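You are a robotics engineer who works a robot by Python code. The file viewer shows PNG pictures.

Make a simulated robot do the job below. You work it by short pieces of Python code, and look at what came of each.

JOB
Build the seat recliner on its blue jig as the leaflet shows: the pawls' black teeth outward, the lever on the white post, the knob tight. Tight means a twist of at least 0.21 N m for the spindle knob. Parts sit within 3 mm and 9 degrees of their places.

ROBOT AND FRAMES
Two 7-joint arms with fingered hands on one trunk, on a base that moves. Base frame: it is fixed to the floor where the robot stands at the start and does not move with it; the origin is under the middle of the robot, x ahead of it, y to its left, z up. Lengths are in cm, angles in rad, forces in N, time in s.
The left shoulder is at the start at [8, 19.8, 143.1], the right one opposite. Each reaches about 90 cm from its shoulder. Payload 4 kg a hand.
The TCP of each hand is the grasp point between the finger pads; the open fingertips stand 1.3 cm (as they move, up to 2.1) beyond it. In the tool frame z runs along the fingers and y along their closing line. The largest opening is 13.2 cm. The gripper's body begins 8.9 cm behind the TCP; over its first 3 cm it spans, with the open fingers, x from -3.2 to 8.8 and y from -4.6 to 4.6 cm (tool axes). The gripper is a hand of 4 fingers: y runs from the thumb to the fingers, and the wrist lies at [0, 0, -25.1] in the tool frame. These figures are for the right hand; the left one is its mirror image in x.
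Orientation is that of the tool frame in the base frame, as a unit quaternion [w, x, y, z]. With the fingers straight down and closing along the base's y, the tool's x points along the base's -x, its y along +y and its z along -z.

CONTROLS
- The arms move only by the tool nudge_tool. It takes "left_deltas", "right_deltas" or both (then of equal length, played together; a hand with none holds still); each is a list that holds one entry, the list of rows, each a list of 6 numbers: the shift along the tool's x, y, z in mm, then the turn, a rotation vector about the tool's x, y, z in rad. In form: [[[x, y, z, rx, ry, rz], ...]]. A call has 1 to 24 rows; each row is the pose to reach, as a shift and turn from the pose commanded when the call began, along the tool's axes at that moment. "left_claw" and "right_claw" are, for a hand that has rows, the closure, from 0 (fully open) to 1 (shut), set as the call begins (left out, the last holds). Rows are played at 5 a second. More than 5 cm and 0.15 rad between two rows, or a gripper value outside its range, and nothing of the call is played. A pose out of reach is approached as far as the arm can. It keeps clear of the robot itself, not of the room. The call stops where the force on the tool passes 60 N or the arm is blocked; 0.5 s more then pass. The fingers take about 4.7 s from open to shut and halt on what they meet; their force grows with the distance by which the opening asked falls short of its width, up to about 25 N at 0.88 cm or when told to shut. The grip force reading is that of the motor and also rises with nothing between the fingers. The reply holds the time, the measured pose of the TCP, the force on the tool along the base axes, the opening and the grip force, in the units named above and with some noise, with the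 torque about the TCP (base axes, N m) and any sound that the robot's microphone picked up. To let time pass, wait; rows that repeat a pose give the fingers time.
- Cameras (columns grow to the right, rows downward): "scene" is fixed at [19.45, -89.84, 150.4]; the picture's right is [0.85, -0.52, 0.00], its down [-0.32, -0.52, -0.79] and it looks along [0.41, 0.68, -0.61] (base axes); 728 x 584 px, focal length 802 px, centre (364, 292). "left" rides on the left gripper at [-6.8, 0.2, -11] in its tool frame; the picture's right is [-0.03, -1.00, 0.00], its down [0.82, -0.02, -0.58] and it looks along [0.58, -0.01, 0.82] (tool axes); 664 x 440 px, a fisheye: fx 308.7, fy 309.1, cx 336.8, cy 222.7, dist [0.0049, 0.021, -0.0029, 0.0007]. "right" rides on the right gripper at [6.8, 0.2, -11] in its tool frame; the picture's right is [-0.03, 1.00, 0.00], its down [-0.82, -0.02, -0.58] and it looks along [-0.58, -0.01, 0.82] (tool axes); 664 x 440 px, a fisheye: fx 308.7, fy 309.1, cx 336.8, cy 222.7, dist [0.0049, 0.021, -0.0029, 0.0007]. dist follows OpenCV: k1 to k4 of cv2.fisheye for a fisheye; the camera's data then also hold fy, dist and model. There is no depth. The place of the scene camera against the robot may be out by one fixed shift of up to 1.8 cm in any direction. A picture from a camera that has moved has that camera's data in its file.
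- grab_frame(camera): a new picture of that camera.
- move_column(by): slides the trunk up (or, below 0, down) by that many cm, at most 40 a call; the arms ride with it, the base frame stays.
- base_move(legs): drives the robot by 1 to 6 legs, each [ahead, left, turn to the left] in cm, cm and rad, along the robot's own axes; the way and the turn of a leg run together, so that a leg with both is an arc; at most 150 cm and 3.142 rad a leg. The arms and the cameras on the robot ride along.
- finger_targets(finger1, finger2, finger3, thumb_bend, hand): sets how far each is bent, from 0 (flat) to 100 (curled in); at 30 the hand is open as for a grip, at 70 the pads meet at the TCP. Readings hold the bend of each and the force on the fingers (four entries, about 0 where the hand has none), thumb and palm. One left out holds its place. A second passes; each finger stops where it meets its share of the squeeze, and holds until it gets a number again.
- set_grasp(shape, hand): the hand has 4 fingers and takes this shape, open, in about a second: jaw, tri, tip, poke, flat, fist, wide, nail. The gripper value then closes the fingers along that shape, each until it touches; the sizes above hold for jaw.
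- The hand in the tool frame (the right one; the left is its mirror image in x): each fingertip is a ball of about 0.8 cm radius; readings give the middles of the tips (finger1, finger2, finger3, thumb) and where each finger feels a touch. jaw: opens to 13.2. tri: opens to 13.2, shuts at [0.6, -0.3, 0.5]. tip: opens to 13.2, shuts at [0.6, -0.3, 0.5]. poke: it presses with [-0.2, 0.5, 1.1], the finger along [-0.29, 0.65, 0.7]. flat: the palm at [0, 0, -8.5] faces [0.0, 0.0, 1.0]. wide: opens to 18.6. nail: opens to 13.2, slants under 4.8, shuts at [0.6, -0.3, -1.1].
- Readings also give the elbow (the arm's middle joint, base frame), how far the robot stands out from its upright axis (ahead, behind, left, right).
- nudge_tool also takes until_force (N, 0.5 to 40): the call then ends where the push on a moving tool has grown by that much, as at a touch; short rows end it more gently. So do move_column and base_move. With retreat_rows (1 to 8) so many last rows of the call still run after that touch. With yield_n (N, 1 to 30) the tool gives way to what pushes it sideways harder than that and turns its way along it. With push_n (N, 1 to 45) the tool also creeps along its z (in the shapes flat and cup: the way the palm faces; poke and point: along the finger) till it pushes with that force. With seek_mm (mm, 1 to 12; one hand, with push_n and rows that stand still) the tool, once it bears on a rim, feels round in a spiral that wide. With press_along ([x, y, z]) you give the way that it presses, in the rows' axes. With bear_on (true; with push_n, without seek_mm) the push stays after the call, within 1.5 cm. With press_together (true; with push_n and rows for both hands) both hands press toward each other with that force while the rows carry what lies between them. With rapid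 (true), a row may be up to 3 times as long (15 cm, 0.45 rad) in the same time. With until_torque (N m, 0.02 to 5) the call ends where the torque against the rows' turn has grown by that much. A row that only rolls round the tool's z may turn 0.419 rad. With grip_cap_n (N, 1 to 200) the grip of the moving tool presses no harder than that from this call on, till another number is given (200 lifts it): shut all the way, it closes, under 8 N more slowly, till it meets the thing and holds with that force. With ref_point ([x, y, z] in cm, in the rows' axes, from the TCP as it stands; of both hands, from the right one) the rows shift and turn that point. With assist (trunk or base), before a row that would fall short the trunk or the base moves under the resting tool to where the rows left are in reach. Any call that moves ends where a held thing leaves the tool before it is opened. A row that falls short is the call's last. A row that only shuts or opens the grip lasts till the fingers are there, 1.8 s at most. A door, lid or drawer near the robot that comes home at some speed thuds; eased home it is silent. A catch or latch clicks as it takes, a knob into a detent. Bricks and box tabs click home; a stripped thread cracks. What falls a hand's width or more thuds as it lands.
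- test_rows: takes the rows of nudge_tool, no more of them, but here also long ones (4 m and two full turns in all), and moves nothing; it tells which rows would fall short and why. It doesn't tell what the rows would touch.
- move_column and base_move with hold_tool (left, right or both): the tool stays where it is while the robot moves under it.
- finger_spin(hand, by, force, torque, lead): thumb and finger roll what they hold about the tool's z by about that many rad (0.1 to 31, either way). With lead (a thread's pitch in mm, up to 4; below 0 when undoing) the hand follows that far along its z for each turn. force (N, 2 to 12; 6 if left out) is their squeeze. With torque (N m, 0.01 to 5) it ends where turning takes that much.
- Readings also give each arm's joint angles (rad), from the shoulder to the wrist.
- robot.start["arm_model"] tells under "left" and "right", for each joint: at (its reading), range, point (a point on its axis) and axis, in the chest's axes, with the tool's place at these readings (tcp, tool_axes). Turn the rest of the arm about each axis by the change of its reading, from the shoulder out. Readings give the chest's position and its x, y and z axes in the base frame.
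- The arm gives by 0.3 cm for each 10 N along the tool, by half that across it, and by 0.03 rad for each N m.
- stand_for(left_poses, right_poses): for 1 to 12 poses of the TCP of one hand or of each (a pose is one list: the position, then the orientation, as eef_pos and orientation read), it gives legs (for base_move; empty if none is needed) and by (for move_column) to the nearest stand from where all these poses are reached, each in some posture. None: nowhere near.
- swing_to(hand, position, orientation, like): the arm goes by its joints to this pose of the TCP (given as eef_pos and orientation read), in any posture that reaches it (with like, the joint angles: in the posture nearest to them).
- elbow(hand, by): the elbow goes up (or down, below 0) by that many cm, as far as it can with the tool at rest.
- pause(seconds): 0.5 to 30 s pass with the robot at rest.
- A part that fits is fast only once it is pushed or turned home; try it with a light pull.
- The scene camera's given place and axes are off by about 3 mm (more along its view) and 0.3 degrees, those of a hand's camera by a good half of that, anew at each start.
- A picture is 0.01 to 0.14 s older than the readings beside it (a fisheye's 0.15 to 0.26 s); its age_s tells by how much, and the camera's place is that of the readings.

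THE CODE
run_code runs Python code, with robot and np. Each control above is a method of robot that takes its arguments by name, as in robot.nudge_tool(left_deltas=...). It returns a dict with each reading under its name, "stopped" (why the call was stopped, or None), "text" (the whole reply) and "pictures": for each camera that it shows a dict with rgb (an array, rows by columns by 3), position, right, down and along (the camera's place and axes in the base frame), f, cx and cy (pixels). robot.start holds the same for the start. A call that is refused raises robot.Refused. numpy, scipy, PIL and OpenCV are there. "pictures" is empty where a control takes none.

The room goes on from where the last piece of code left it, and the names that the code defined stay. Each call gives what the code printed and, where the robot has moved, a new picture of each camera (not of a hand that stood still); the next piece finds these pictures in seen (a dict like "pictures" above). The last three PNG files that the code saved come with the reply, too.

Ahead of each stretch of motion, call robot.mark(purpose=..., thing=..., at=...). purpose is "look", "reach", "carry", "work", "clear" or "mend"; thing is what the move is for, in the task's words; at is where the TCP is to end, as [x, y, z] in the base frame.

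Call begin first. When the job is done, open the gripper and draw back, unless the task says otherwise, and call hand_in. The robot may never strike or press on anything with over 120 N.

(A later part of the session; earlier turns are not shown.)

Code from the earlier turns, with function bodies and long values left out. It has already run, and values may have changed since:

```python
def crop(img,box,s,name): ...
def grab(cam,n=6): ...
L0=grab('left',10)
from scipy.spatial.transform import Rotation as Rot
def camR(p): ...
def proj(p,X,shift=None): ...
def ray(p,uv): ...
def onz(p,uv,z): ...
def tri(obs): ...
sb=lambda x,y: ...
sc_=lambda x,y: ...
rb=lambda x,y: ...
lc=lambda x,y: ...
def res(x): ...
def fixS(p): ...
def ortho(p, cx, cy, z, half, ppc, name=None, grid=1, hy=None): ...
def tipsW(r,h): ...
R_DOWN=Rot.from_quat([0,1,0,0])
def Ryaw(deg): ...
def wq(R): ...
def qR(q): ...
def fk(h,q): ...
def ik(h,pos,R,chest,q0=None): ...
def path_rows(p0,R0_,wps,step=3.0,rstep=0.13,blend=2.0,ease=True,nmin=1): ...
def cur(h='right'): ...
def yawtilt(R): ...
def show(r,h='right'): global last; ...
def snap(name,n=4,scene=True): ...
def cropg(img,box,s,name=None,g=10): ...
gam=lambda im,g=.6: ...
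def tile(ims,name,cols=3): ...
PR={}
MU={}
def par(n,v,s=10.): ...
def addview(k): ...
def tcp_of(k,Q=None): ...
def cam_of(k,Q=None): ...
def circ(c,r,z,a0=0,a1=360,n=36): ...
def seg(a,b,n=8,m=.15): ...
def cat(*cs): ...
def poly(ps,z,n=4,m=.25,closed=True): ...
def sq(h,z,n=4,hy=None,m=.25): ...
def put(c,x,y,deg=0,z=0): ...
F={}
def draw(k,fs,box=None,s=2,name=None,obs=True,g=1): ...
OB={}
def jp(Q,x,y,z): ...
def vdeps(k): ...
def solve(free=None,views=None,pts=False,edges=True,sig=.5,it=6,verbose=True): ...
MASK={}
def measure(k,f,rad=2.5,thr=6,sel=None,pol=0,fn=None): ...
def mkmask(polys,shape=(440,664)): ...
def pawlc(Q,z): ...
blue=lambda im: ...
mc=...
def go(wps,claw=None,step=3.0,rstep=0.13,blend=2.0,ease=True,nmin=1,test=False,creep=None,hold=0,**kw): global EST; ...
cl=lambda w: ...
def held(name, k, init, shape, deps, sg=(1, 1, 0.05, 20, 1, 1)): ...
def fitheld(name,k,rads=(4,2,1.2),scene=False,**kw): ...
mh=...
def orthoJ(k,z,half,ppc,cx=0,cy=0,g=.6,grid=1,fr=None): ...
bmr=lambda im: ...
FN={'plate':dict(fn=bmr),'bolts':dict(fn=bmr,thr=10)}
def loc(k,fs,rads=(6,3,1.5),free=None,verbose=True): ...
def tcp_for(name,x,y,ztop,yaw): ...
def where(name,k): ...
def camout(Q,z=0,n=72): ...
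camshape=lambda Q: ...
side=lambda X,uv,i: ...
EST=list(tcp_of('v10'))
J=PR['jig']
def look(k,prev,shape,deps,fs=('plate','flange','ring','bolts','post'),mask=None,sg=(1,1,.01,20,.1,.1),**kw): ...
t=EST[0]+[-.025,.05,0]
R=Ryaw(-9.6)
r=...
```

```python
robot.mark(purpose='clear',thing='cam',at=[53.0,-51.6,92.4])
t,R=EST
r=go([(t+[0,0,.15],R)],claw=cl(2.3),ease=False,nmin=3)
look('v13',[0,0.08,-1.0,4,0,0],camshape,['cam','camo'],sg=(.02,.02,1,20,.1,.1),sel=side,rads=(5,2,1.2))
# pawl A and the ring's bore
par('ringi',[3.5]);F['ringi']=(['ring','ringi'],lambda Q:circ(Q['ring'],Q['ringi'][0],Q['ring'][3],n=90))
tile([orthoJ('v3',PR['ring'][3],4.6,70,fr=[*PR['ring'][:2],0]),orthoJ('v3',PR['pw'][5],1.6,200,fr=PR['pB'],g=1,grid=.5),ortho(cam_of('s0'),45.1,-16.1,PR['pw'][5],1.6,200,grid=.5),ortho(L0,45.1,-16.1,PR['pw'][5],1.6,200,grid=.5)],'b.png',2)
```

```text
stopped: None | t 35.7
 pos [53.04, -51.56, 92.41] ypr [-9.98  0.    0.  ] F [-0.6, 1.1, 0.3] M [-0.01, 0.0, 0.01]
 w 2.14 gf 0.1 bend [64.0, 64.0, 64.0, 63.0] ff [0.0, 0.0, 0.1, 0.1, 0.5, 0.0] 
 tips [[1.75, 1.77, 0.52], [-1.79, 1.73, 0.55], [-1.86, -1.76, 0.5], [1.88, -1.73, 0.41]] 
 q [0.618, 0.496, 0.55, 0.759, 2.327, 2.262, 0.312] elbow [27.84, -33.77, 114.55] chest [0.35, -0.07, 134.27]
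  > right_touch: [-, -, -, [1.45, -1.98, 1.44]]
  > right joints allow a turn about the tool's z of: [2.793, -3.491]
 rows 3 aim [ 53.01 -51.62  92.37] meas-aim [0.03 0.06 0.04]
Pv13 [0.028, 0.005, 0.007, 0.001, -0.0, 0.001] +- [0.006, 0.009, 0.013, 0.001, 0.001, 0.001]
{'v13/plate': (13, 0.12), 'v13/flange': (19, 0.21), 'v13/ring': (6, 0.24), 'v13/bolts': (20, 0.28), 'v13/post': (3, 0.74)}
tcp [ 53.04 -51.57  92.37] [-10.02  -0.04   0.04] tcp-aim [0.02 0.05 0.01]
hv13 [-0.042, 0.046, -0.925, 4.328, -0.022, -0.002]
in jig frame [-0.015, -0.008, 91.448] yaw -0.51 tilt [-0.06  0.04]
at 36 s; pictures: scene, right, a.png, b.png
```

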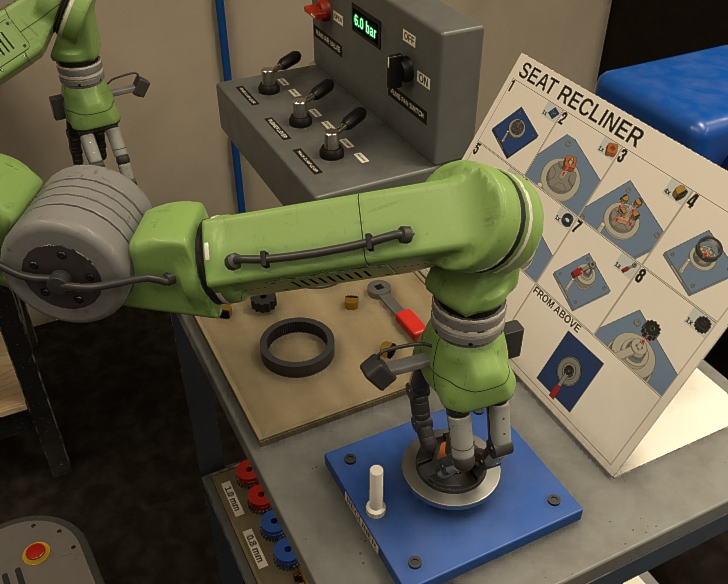

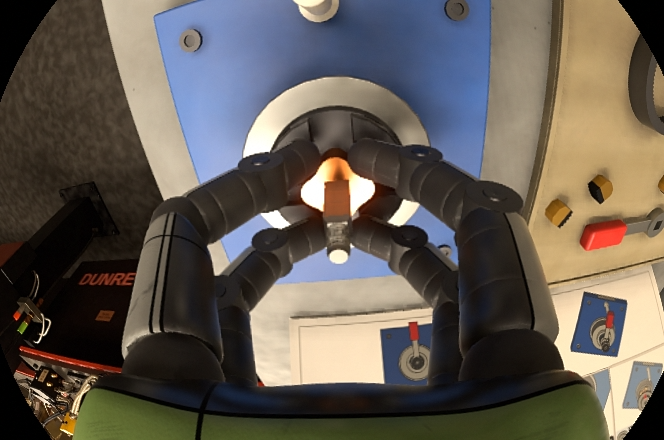

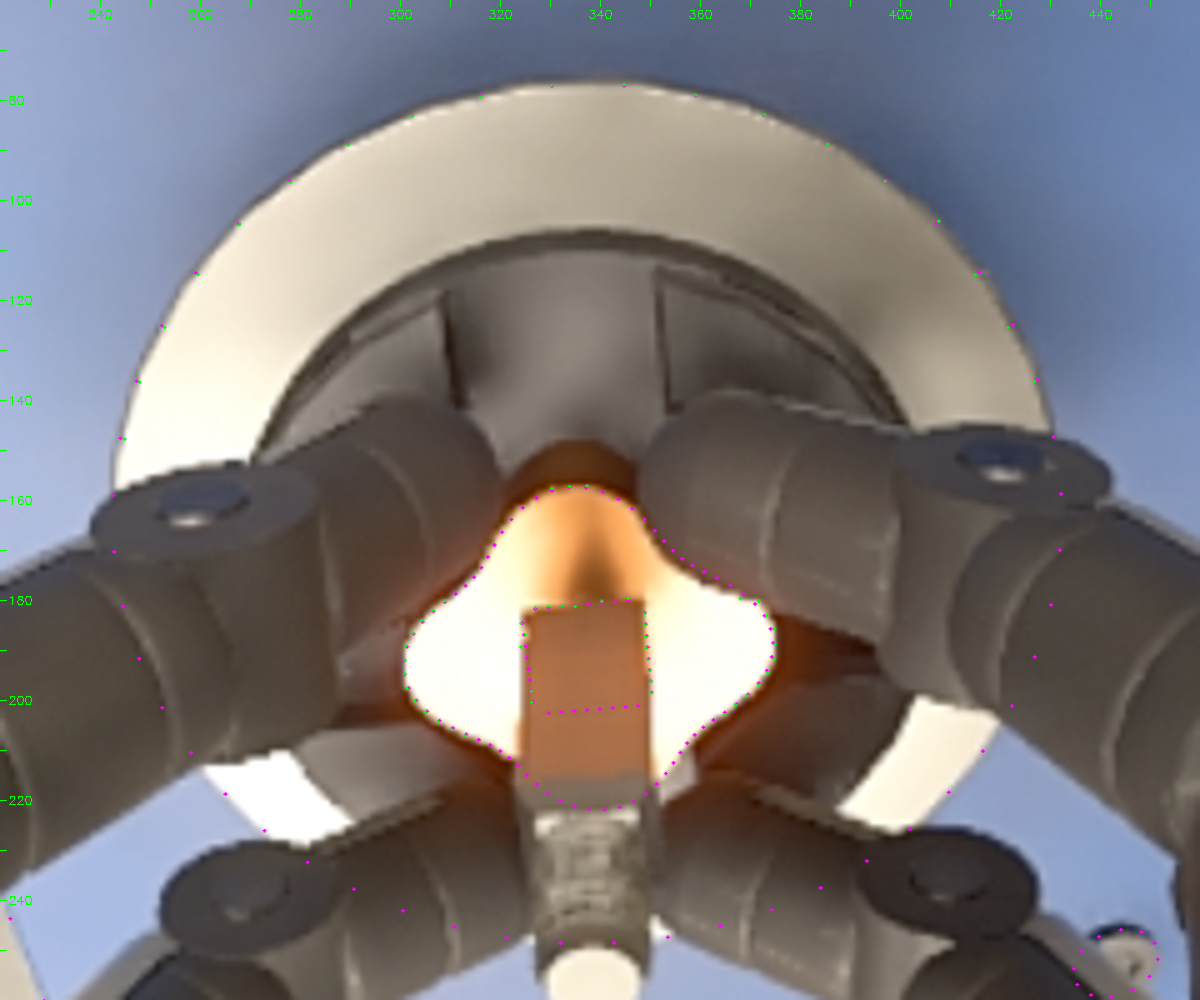

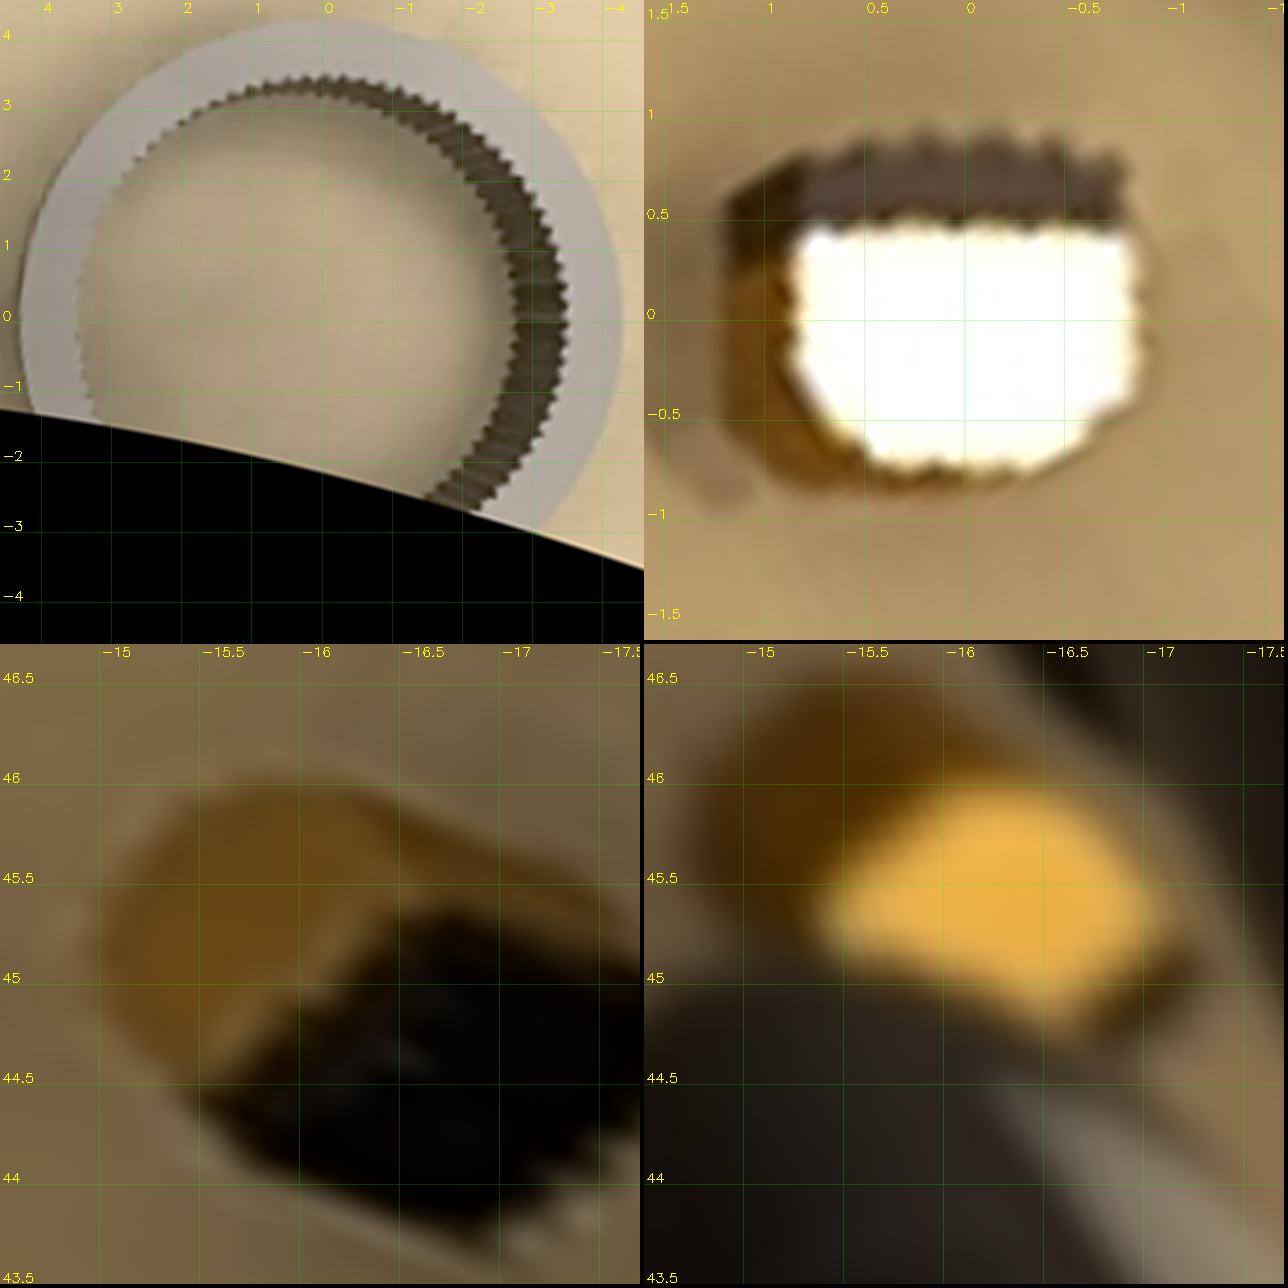

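```python
par('camJ',[-.5,91.45]);F['camJ']=(['jig','camJ'],lambda Q:put(camout(Q,Q['camJ'][1]),Q['jig'][0],Q['jig'][1],Q['jig'][2]+Q['camJ'][0]))
def handpose(P,local,yaw,pitch=0):
    U=Rot.from_euler('ZY',[yaw,pitch],degrees=True);return np.array(P,float)-U.apply(local),U*R_DOWN
par('pA',[45.2,-15.75,-138.5]);F['pA']=(['pA','pw'],lambda Q:put(pawlc(Q,Q['pw'][5]),*Q['pA']))
def pawlpose(n,far,tilt,dz):
    x,y,a=PR[n];P=[x+.15*np.cos(np.radians(a)),y+.15*np.sin(np.radians(a)),PR['pw'][5]+dz]
    return handpose(P,[1.8 if far else -1.8,.04,-.48],a+180 if far else a,tilt if far else -tilt)
t,R=pawlpose('pA',True,6,2.2)
p0=EST[0]
w=[([p0[0],p0[1],97.3],EST[1]),([p0[0]-.5,p0[1]+3,98.6],None),(t+[.5,-2.5,3.5],R),(t,R)]
go(w,step=2.6,test=True)
robot.mark(purpose='reach',thing='first pawl',at=[float(v) for v in pawlpose('pA',True,6,0)[0]])
r=go(w,claw=cl(2.7),step=2.6)
snap('v14');addview('v14');MASK['v14']=mc
loc('v14',['ring','knob','spring','cover','lever'],rads=(5,3,1.5));EST[:]=tcp_of('v14');print(EST[0])
draw('v14',['ring','knob','spring','cover','lever','pA'],(60,60,560,400),2.6,'a.png',g=.7)
```

```text
19 every row is in reach
right fingertips at the last pose, as now bent (base frame): [[41.1, -16.9, 90.4], [43.8, -14.6, 90.0], [46.2, -17.2, 90.0], [43.4, -19.7, 90.4]]
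stopped: None | t 40.7
 pos [43.49, -17.03, 90.83] ypr [41.61  5.96 -0.19] F [-0.4, 0.1, 0.0] M [0.01, 0.01, 0.01]
 w 2.75 gf 0.1 bend [62.0, 62.0, 62.0, 62.0] ff [0.1, 0.0, 0.0, 0.0, 0.2, 0.0] 
 tips [[1.78, 2.14, 0.44], [-1.77, 2.17, 0.57], [-1.77, -2.06, 0.45], [1.83, -2.15, 0.45]] 
 q [-0.12, -0.435, 1.222, 1.093, 2.033, 2.574, -0.099] elbow [15.53, -18.63, 110.26] chest [0.21, 0.07, 134.71]
  > right joints allow a turn about the tool's z of: [3.316, -3.142]
 rows 19 aim [ 43.81 -17.03  90.66] meas-aim [-0.32  0.    0.17]
Pv14 [-0.045, -0.045, 0.205, -0.0, -0.0, 0.001] +- [0.009, 0.013, 0.015, 0.001, 0.001, 0.001]
{'v14/ring': (36, 0.1), 'v14/spring': (14, 0.32), 'v14/cover': (21, 0.16), 'v14/lever': (1, 0.01)}
[ 43.54 -16.98  90.94]
at 41 s; pictures: scene, right, a.png
```

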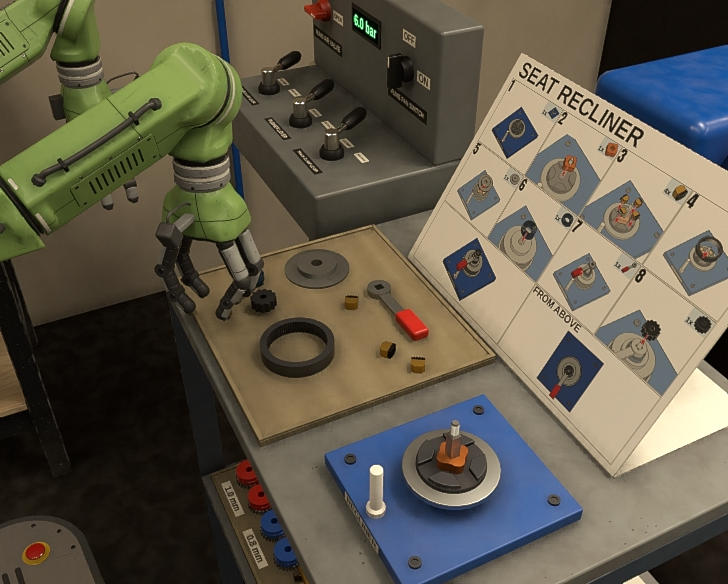

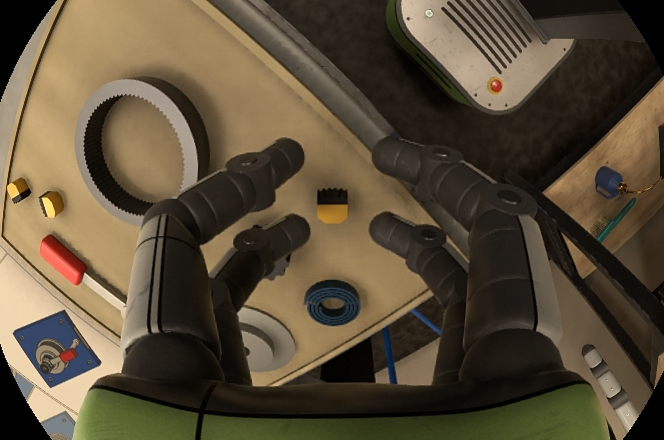

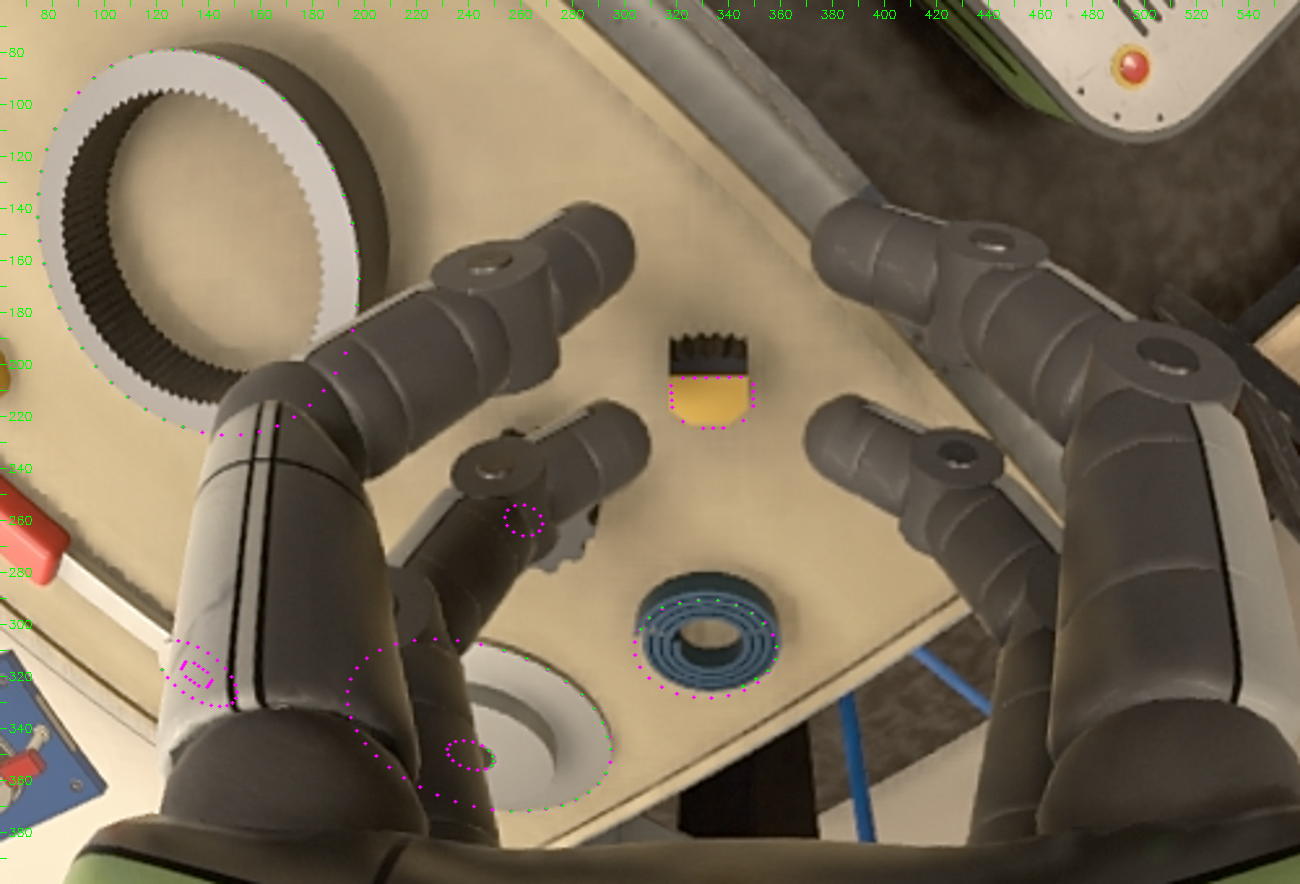

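```python
par('pw',[.81,.45,.33,.71,.42,PR['pw'][5]],[.1,1e-4,1e-4,.1,1e-4,1])
def pawlc(Q,z):
    w,f,s_,b,bw=Q['pw'][:5]
    return cat(seg((f,-w,z),(f,w,z),6),seg((f,w,z),(-s_,w,z),4,.2),seg((-s_,-w,z),(f,-w,z),4,.2),seg((-b,bw,z),(-b,-bw,z),3,.25),seg((-s_,w,z),(-b,bw,z),1,.5),seg((-b,-bw,z),(-s_,-w,z),1,.5),seg((f,-w,z),(f,w,z),7,.08),seg((-b,bw,z),(-b,-bw,z),2,.37))
par('spring',[50.75,-11.1,1.8,87.55])
for rad in(3,1.5):
    for k in('v1','v3','v14'): measure(k,'spring',rad)
    solve(free=['spring'],verbose=False,it=3)
for k in('v1','v2','v3','v14'): OB.pop((k,'spring'),None)
loc('v14',['ring','cover'],rads=(2,1.5),verbose=False)
for rad in(4,2,1.2): measure('v14','pA',rad);solve(free=['pA'],views=['v14'],verbose=False,sig=max(.5,rad/3))
measure('s0','pA',1.2,sel=lambda X,uv,i:i<6)
solve(pts=True,it=2,verbose=False)
for n in('he','jig','pw','pA','spring','knob','cam'): print(n,np.round(PR[n],3).tolist())
print('touch height',tcp_of('v6')[0])
EST[:]=tcp_of('v14')
t,R=pawlpose('pA',True,6,0.4);print(EST[0],t)
r=go([(t+[0,0,1.2],R),(t,R)],claw=cl(2.3),step=.5,blend=.4,creep=(.7,.1),until_force=2.5)
snap('v15');addview('v15');MASK['v15']=mc
loc('v15',['ring','cover'],rads=(4,2,1.2));EST[:]=tcp_of('v15');print(EST[0],pawlpose('pA',True,6,0)[0])
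draw('v15',['ring','cover','pA'],(220,120,460,320),5,'a.png',g=.7)
```

```text
he [-0.149, -0.139, 0.037, -0.003, -0.001, -0.002]
jig [52.947, -51.48, -5.25]
pw [0.823, 0.45, 0.33, 0.707, 0.42, 87.927]
pA [45.201, -15.818, -139.534]
spring [50.887, -11.032, 1.847, 87.429]
knob [49.837, -17.165, 0.421, 88.617]
cam [67.118, -14.224, 32.221, 0.521, 87.91]
touch height [ 67.38 -17.86  88.28]
[ 43.55 -16.94  90.93] [ 43.79 -17.07  88.99]
stopped: stopped in row 11 (right hand): the force on the tool changed by as much as was asked; the commanded pose now lies on the row's line, as far along as the tool got | t 43.5
 pos [43.87, -17.16, 88.59] ypr [40.65  6.09  0.06] F [-0.1, 0.2, 0.3] M [-0.01, 0.01, -0.01]
 w 2.21 gf 0.1 bend [63.0, 63.0, 63.0, 64.0] ff [0.0, 0.0, 0.1, 0.1, 0.1, 0.0] 
 tips [[1.88, 1.89, 0.49], [-1.86, 1.86, 0.46], [-1.83, -1.97, 0.56], [1.87, -1.92, 0.57]] 
 q [-0.113, -0.386, 1.115, 1.114, 2.094, 2.499, -0.03] elbow [15.28, -19.06, 108.95] chest [0.22, 0.06, 134.71]
  > right joints allow a turn about the tool's z of: [3.316, -3.142]
  > stopped in row 11 (right hand): the force on the tool changed by as much as was asked; the commanded pose now lies on the row's line, as far along as the tool got
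 rows 13 aim [ 43.79 -17.07  88.29] meas-aim [ 0.08 -0.09  0.3 ]
Pv15 [0.021, -0.063, -0.029, 0.0, 0.001, 0.0] +- [0.011, 0.014, 0.019, 0.001, 0.001, 0.001]
{'v15/ring': (36, 0.11), 'v15/cover': (11, 0.08)}
[ 43.89 -17.19  88.57] [ 43.79 -17.07  88.59]
at 43 s; pictures: scene, right, a.png
```

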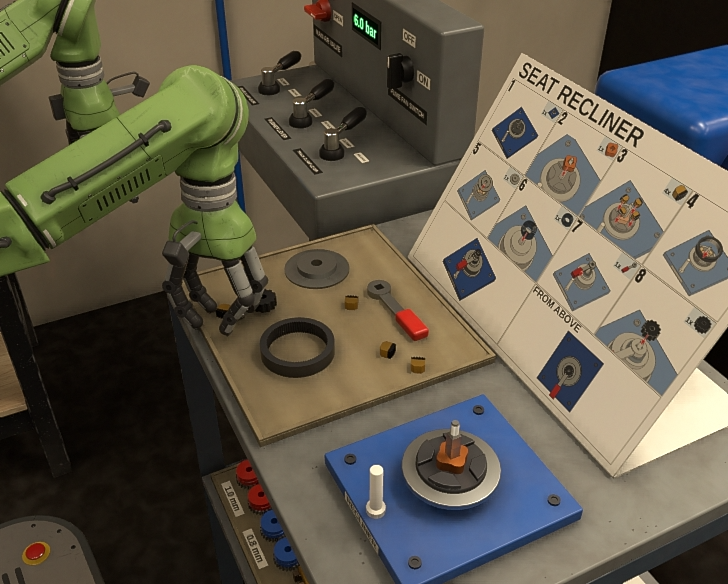

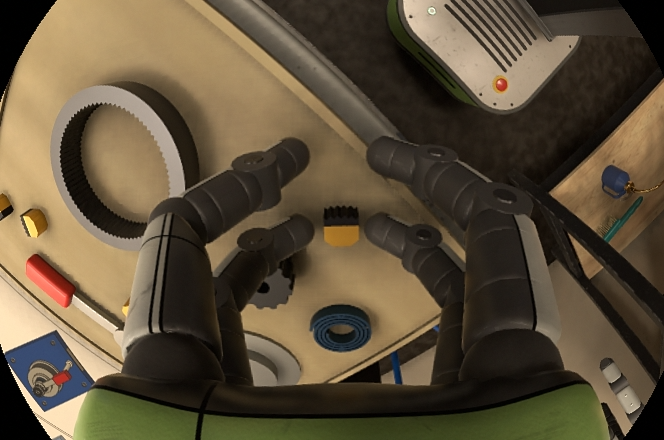

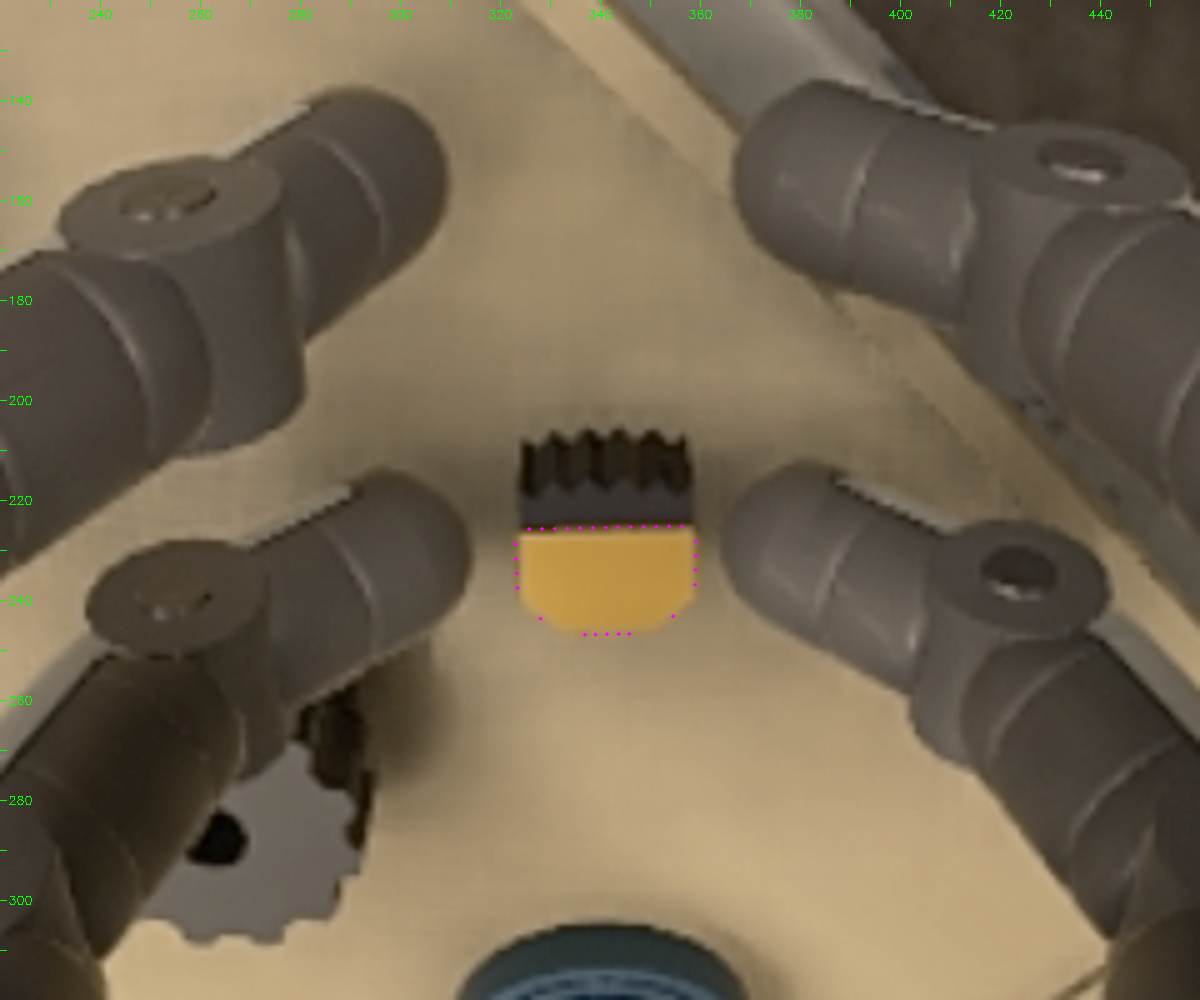

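```python
t,R=EST;U=R*R_DOWN.inv()
r=go([(t+U.apply([0,.08,0])+[0,0,-.08],R)],claw=1,ease=False,hold=3,grip_cap_n=8)
pawlshape=lambda Q:pawlc(Q,0)
def local_of(k,P,yaw):
    t,R=tcp_of(k);U=R*R_DOWN.inv();return list(U.inv().apply(np.array(P)-t))+list((U.inv()*Rot.from_euler('z',yaw,degrees=True)).as_euler('ZYX',degrees=True))
snap('v16');addview('v16');MASK['v16']=mc;loc('v16',['ring','cover'],rads=(4,2,1.2),verbose=False);EST[:]=tcp_of('v16')
held('hv16','v16',local_of('v16',[*PR['pA'][:2],PR['pw'][5]],PR['pA'][2]),pawlshape,['pw'],sg=(1,1,.01,20,.1,.1));fitheld('hv16','v16');OB.pop(('v16','hv16'))
robot.mark(purpose='carry',thing='first pawl',at=[48.7,-51.1,92.4])
t,R=EST
r=go([(t+[0,0,3],R)],step=.8)
look('v17','hv16',pawlshape,['pw'],fs=('ring','cover'),mask=mc)
tile([draw(k,['h'+k],(290,185,390,275),7,g=.7) for k in('v16','v17')],'a.png')
```

```text
stopped: None | t 44.7
 pos [43.8, -17.16, 88.56] ypr [40.64  5.98  0.02] F [0.8, 1.2, 2.4] M [0.03, 0.0, 0.0]
 w 0.14 gf 3.3 bend [70.0, 66.0, 66.0, 70.0] ff [0.0, 1.6, 1.3, 0.1, 0.0, 0.0] 
 tips [[1.8, 0.79, 0.63], [-1.83, 1.4, 0.49], [-1.79, -1.65, 0.51], [1.9, -0.6, 0.61]] 
 q [-0.113, -0.386, 1.11, 1.117, 2.098, 2.496, -0.024] elbow [15.28, -19.06, 108.95] chest [0.2, 0.08, 134.71]
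  > left_mean force: [0.02, -0.14, 0.06]
  > right_mean force: [0.06, 0.3, 2.25]
  > right_touch: [-, [-2.2, 1.2, 1.14], [-2.21, -1.27, 1.08], -]
  > right joints allow a turn about the tool's z of: [3.316, -3.142]
 rows 4 aim [ 43.83 -17.13  88.49] meas-aim [-0.03 -0.03  0.07]
hv16 [1.899, 0.057, -0.41, 178.907, 6.035, -0.047]
stopped: None | t 46.2
 pos [43.74, -17.24, 91.38] ypr [40.68  6.24 -0.01] F [0.0, -0.3, -0.2] M [0.01, -0.01, 0.0]
 w 0.24 gf 2.9 bend [70.0, 66.0, 66.0, 70.0] ff [0.1, 2.0, 1.9, 0.1, 0.0, 0.0] 
 tips [[1.73, 0.84, 0.45], [-1.81, 1.4, 0.58], [-1.79, -1.48, 0.53], [1.9, -0.42, 0.5]] 
 q [-0.113, -0.422, 1.236, 1.075, 2.012, 2.599, -0.112] elbow [15.6, -18.77, 110.36] chest [0.22, 0.07, 134.71]
  > right_touch: [-, [-1.79, 0.84, 0.54], [-1.84, -0.78, 0.54], -]
  > right joints allow a turn about the tool's z of: [3.316, -3.142]
 rows 6 aim [ 43.87 -17.12  91.53] meas-aim [-0.13 -0.12 -0.15]
Pv17 [0.045, 0.056, -0.074, 0.001, 0.001, 0.001] +- [0.01, 0.015, 0.019, 0.001, 0.001, 0.001]
{'v17/ring': (34, 0.14), 'v17/cover': (23, 0.14)}
tcp [ 43.85 -17.11  91.25] [40.73  6.21 -0.02] tcp-aim [-0.02  0.01 -0.29]
hv17 [1.902, -0.025, -0.411, 178.992, 6.022, -0.049]
in jig frame [-10.898, 34.701, 90.634] yaw -135.02 tilt [-0.18  0.08]
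at 46 s; pictures: scene, right, a.png
```

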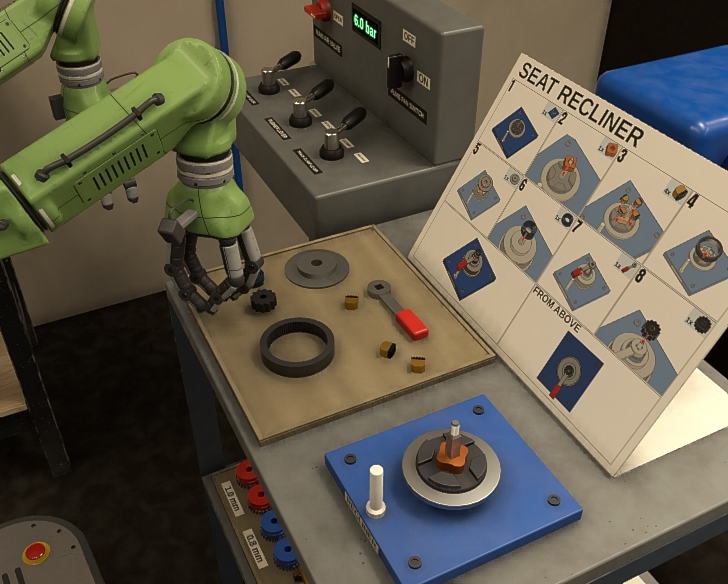

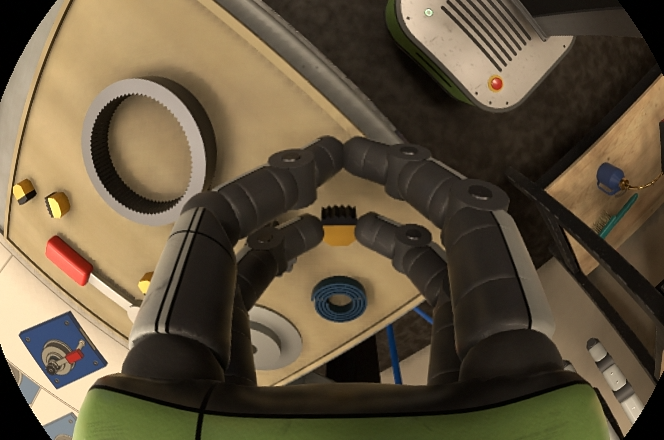

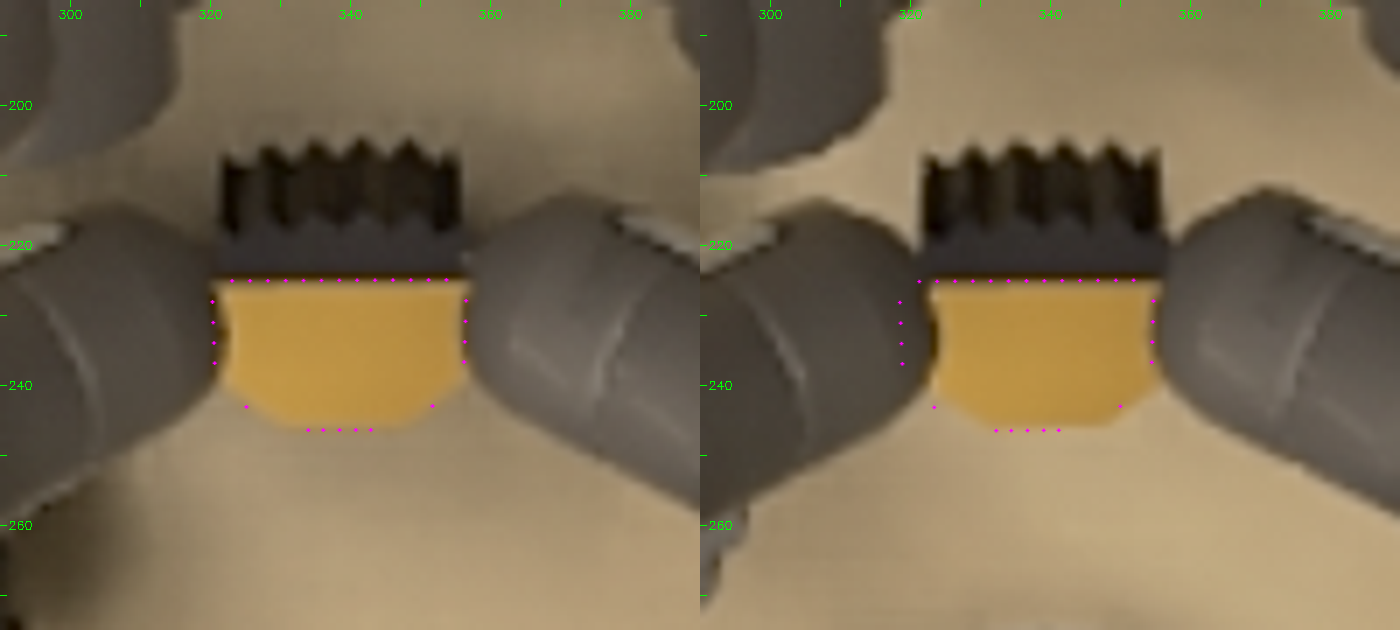

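```python
def pawlshape(Q):
    w,f,s_,b,bw=.795,.45,.30,.70,.42;z=0
    return cat(seg((f,-w,z),(f,w,z),14,.12),seg((-b,bw,z),(-b,-bw,z),6,.15),seg((-s_,w,z),(-b,bw,z),4,.25),seg((-b,-bw,z),(-s_,-w,z),4,.25),
               seg((.55,w,0),(.8,w,0),4,.1),seg((.8,-w,0),(.55,-w,0),4,.1),seg((.78,w,-.1),(.78,w,-1),4),seg((.78,-w,-1),(.78,-w,-.1),4))
for k in('v15','v16','v17'):
    held('h'+k,k,local_of('v15',[*PR['pA'][:2],PR['pw'][5]],PR['pA'][2]) if k=='v15' else PR['hv16'],pawlshape,['pw'],sg=(1,1,.01,20,.1,.1));fitheld('h'+k,k,rads=(2,1.2))
tile([draw(k,['h'+k],(305,190,375,260),7,g=.7) for k in('v15','v16','v17')],'b.png')
for k in('v15','v16','v17'): OB.pop((k,'h'+k))
def place_pose(name,r_,ch,ztop,lat=0,dyaw=0):
    h=PR[name];J=PR['jig'];a=J[2]+ch;W=Rot.from_euler('z',a,degrees=True);P=np.array([J[0],J[1],ztop])+W.apply([r_,lat,0])
    U=Rot.from_euler('z',a+dyaw,degrees=True)*Rot.from_euler('ZYX',h[3:6],degrees=True).inv();return P-U.apply(h[:3]),U*R_DOWN
t,R=place_pose('hv17',2.42,180,93.1);print(t,yawtilt(R))
p0=EST[0]
r=go([(p0+[.5,-4,5],None),(t+[0,3,2.8],R),(t+[0,0,1.8],R),(t,R)],step=2.4,blend=3)
look('v18','hv17',pawlshape,['pw'],fs=('plate','flange','bolts','post','camJ'),mask=mc,rads=(2,1.2))
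```

```text
hv15 [1.969, 0.208, -0.44, 181.299, 6.138, 0.006]
hv16 [1.901, 0.074, -0.412, 179.496, 6.017, -0.056]
hv17 [1.903, 0.088, -0.413, 179.107, 5.999, -0.048]
[ 48.69 -51.21  93.71] [-4.36  6.    0.05]
stopped: None | t 50.9
 pos [48.79, -51.26, 93.63] ypr [-4.22  5.98  0.47] F [-0.2, -0.8, -0.7] M [0.03, 0.03, 0.01]
 w 0.31 gf 3.2 bend [70.0, 66.0, 66.0, 70.0] ff [0.0, 2.0, 2.0, 0.1, 0.0, 0.1] 
 tips [[1.73, 0.84, 0.45], [-1.81, 1.4, 0.58], [-1.79, -1.48, 0.53], [1.82, -0.45, 0.5]] 
 q [0.637, 0.386, 0.738, 0.679, 2.166, 2.424, 0.07] elbow [26.58, -33.45, 115.49] chest [0.31, -0.12, 135.09]
  > right_touch: [-, [-1.8, 0.76, 0.43], [-1.85, -0.81, 0.46], -]
  > right joints allow a turn about the tool's z of: [3.142, -3.316]
 rows 18 aim [ 48.69 -51.21  93.71] meas-aim [ 0.1  -0.05 -0.08]
Pv18 [-0.072, -0.201, -0.048, -0.0, -0.001, -0.0] +- [0.006, 0.005, 0.011, 0.001, 0.001, 0.001]
{'v18/plate': (30, 0.5), 'v18/flange': (15, 0.2), 'v18/bolts': (40, 0.3), 'v18/post': (14, 0.37), 'v18/camJ': (47, 0.3)}
tcp [ 48.71 -51.37  93.66] [-4.35  5.85  0.48] tcp-aim [ 0.02 -0.17 -0.05]
hv18 [1.906, 0.087, -0.41, 179.424, 6.003, -0.043]
in jig frame [-2.38, -0.162, 93.062] yaw 180.28 tilt [ 0.15 -0.46]
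at 51 s; pictures: scene, right, b.png, a.png
```

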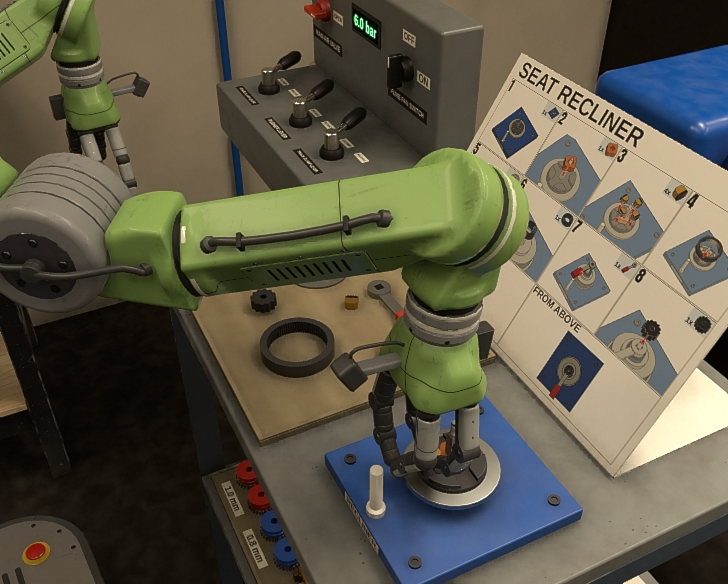

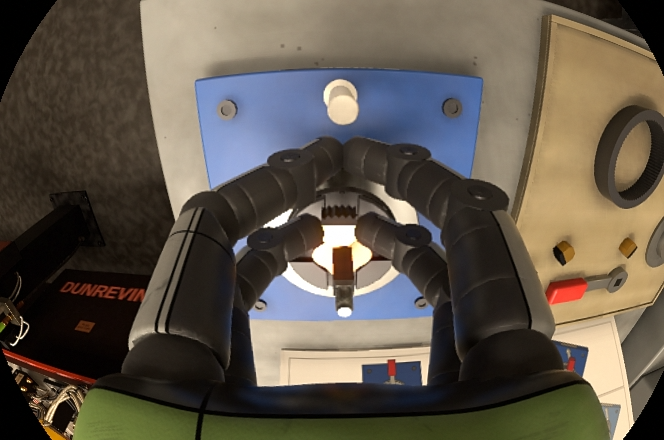

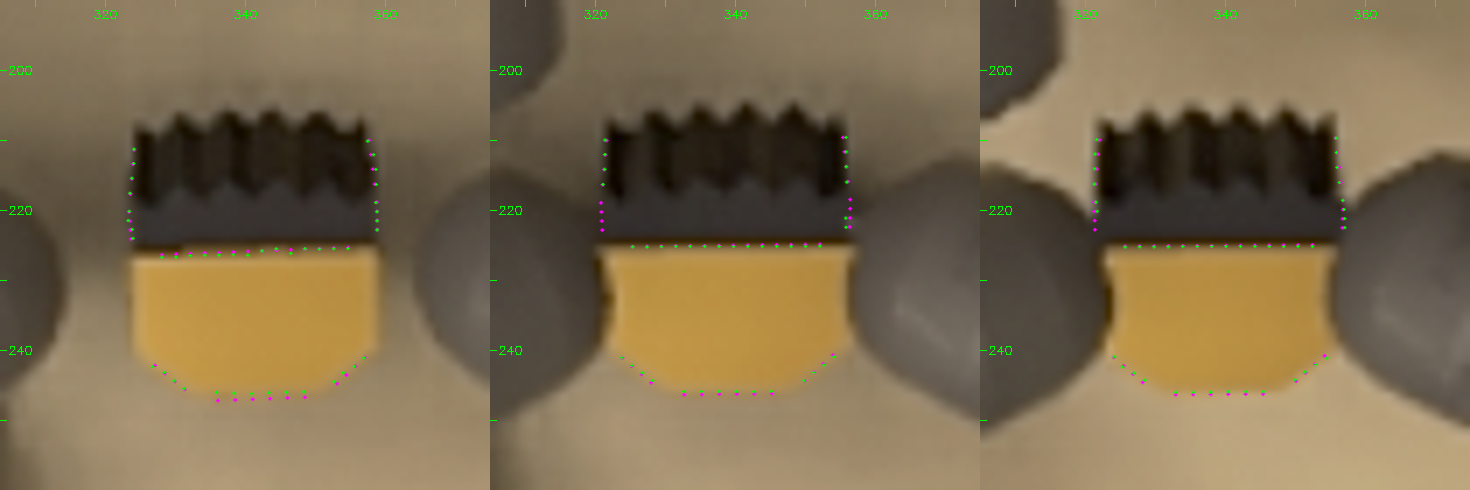

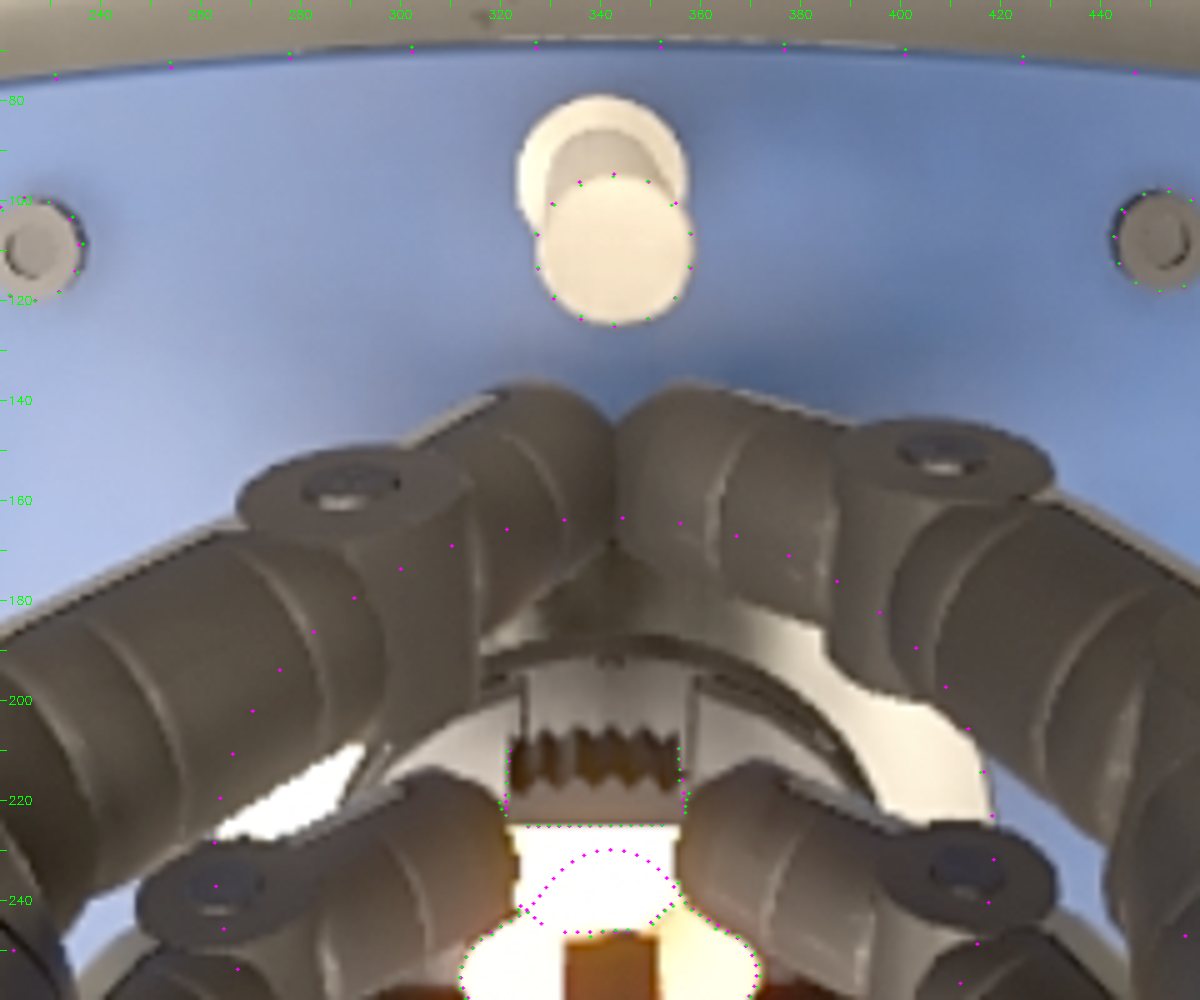

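```python
def platesel(k):
    C=cam_of(k)['position'];J=PR['jig'];c=Rot.from_euler('z',-J[2],degrees=True).apply(C-[J[0],J[1],0]);a,b=PR['plate'][:2]
    ok=[c[0]<a,c[1]<b,c[0]>-a,c[1]>-b];return lambda X,uv,i:ok[i//12]
def loc(k,fs,rads=(6,3,1.5),free=None,verbose=True):
    for rad in rads:
        for f in fs:
            kw=dict(FN.get(f,{}))
            if f=='plate': kw['sel']=platesel(k)
            measure(k,f,rad,**kw)
        solve(free=free or ['P'+k],views=[k],it=3,sig=max(.5,rad/3),verbose=verbose and rad==rads[-1])
mfar=mh.copy();mfar[250:380,262:425]=mc[250:380,262:425]
MASK['v18']=mfar
JF=('plate','flange','bolts','post','camJ','sptop','ring')
loc('v18',JF,rads=(2,1.2),verbose=False);solve(pts=True,it=2,verbose=False);solve(free=['Pv18'],views=['v18'],it=1)
for n in('he','jig','plate','post','sptop','camJ'): print(n,np.round(PR[n],3).tolist())
MU['hv18'][2]=local_of('v16',[*PR['pA'][:2],PR['pw'][5]],PR['pA'][2])[2];fitheld('hv18','v18',rads=(2,1.2),sel=lambda X,uv,i:not 14<=i<28);OB.pop(('v18','hv18'));where('hv18','v18')
EST[:]=tcp_of('v18')
t,R=place_pose('hv18',2.42,180,92.0)
r=go([(t+[0,0,.7],R),(t,R)],step=.25,blend=.2,until_force=2.5)
look('v19','hv18',pawlshape,['pw'],fs=JF,mask=mfar,rads=(2,1.2))
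draw('v19',list(JF)+['hv19'],(270,170,420,330),7,'a.png',g=.8)
```

```text
Pv18 [-0.071, -0.176, -0.008, 0.0, 0.0, -0.0] +- [0.006, 0.004, 0.009, 0.0, 0.001, 0.0]
{'v18/plate': (17, 0.13), 'v18/flange': (14, 0.23), 'v18/bolts': (35, 0.21), 'v18/post': (14, 0.27), 'v18/camJ': (31, 0.2), 'v18/sptop': (12, 0.18), 'v18/ring': (32, 0.07)}
he [-0.151, -0.148, 0.029, -0.003, -0.001, -0.002]
jig [52.941, -51.446, -5.237]
plate [9.415, 8.442, 87.657]
post [-7.998, 0.582, 93.505]
sptop [0.321, 95.751]
camJ [0.13, 91.534]
hv18 [1.895, 0.073, -0.398, 178.361, 5.997, -0.036]
in jig frame [-2.382, -0.183, 93.114] yaw 179.21 tilt [ 0.08 -0.38]
stopped: None | t 52.7
 pos [48.48, -51.07, 92.65] ypr [-3.9   6.08  0.14] F [0.2, 0.4, 0.1] M [-0.01, 0.0, 0.03]
 w 0.31 gf 2.7 bend [70.0, 66.0, 66.0, 70.0] ff [0.0, 2.2, 2.4, 0.0, 0.1, 0.0] 
 tips [[1.73, 0.84, 0.45], [-1.81, 1.4, 0.58], [-1.79, -1.48, 0.53], [1.82, -0.45, 0.5]] 
 q [0.632, 0.374, 0.716, 0.696, 2.18, 2.393, 0.087] elbow [26.17, -32.98, 114.89] chest [0.3, -0.12, 135.09]
  > right_touch: [-, [-1.8, 0.81, 0.5], [-1.89, -0.88, 0.71], -]
  > right joints allow a turn about the tool's z of: [3.142, -3.316]
 rows 7 aim [ 48.69 -51.18  92.59] meas-aim [-0.21  0.11  0.06]
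Pv19 [0.073, 0.033, 0.054, 0.001, 0.002, 0.001] +- [0.006, 0.004, 0.008, 0.0, 0.001, 0.0]
{'v19/plate': (16, 0.17), 'v19/flange': (16, 0.3), 'v19/bolts': (33, 0.26), 'v19/post': (13, 0.23), 'v19/camJ': (52, 0.24), 'v19/sptop': (12, 0.18), 'v19/ring': (29, 0.09)}
tcp [ 48.62 -50.99  92.67] [-3.87  6.2   0.14] tcp-aim [-0.07  0.19  0.08]
hv19 [1.896, 0.086, -0.396, 179.007, 6.0, -0.031]
in jig frame [-2.506, 0.185, 92.074] yaw 180.37 tilt [-0.2  -0.07]
at 53 s; pictures: scene, right, a.png
```

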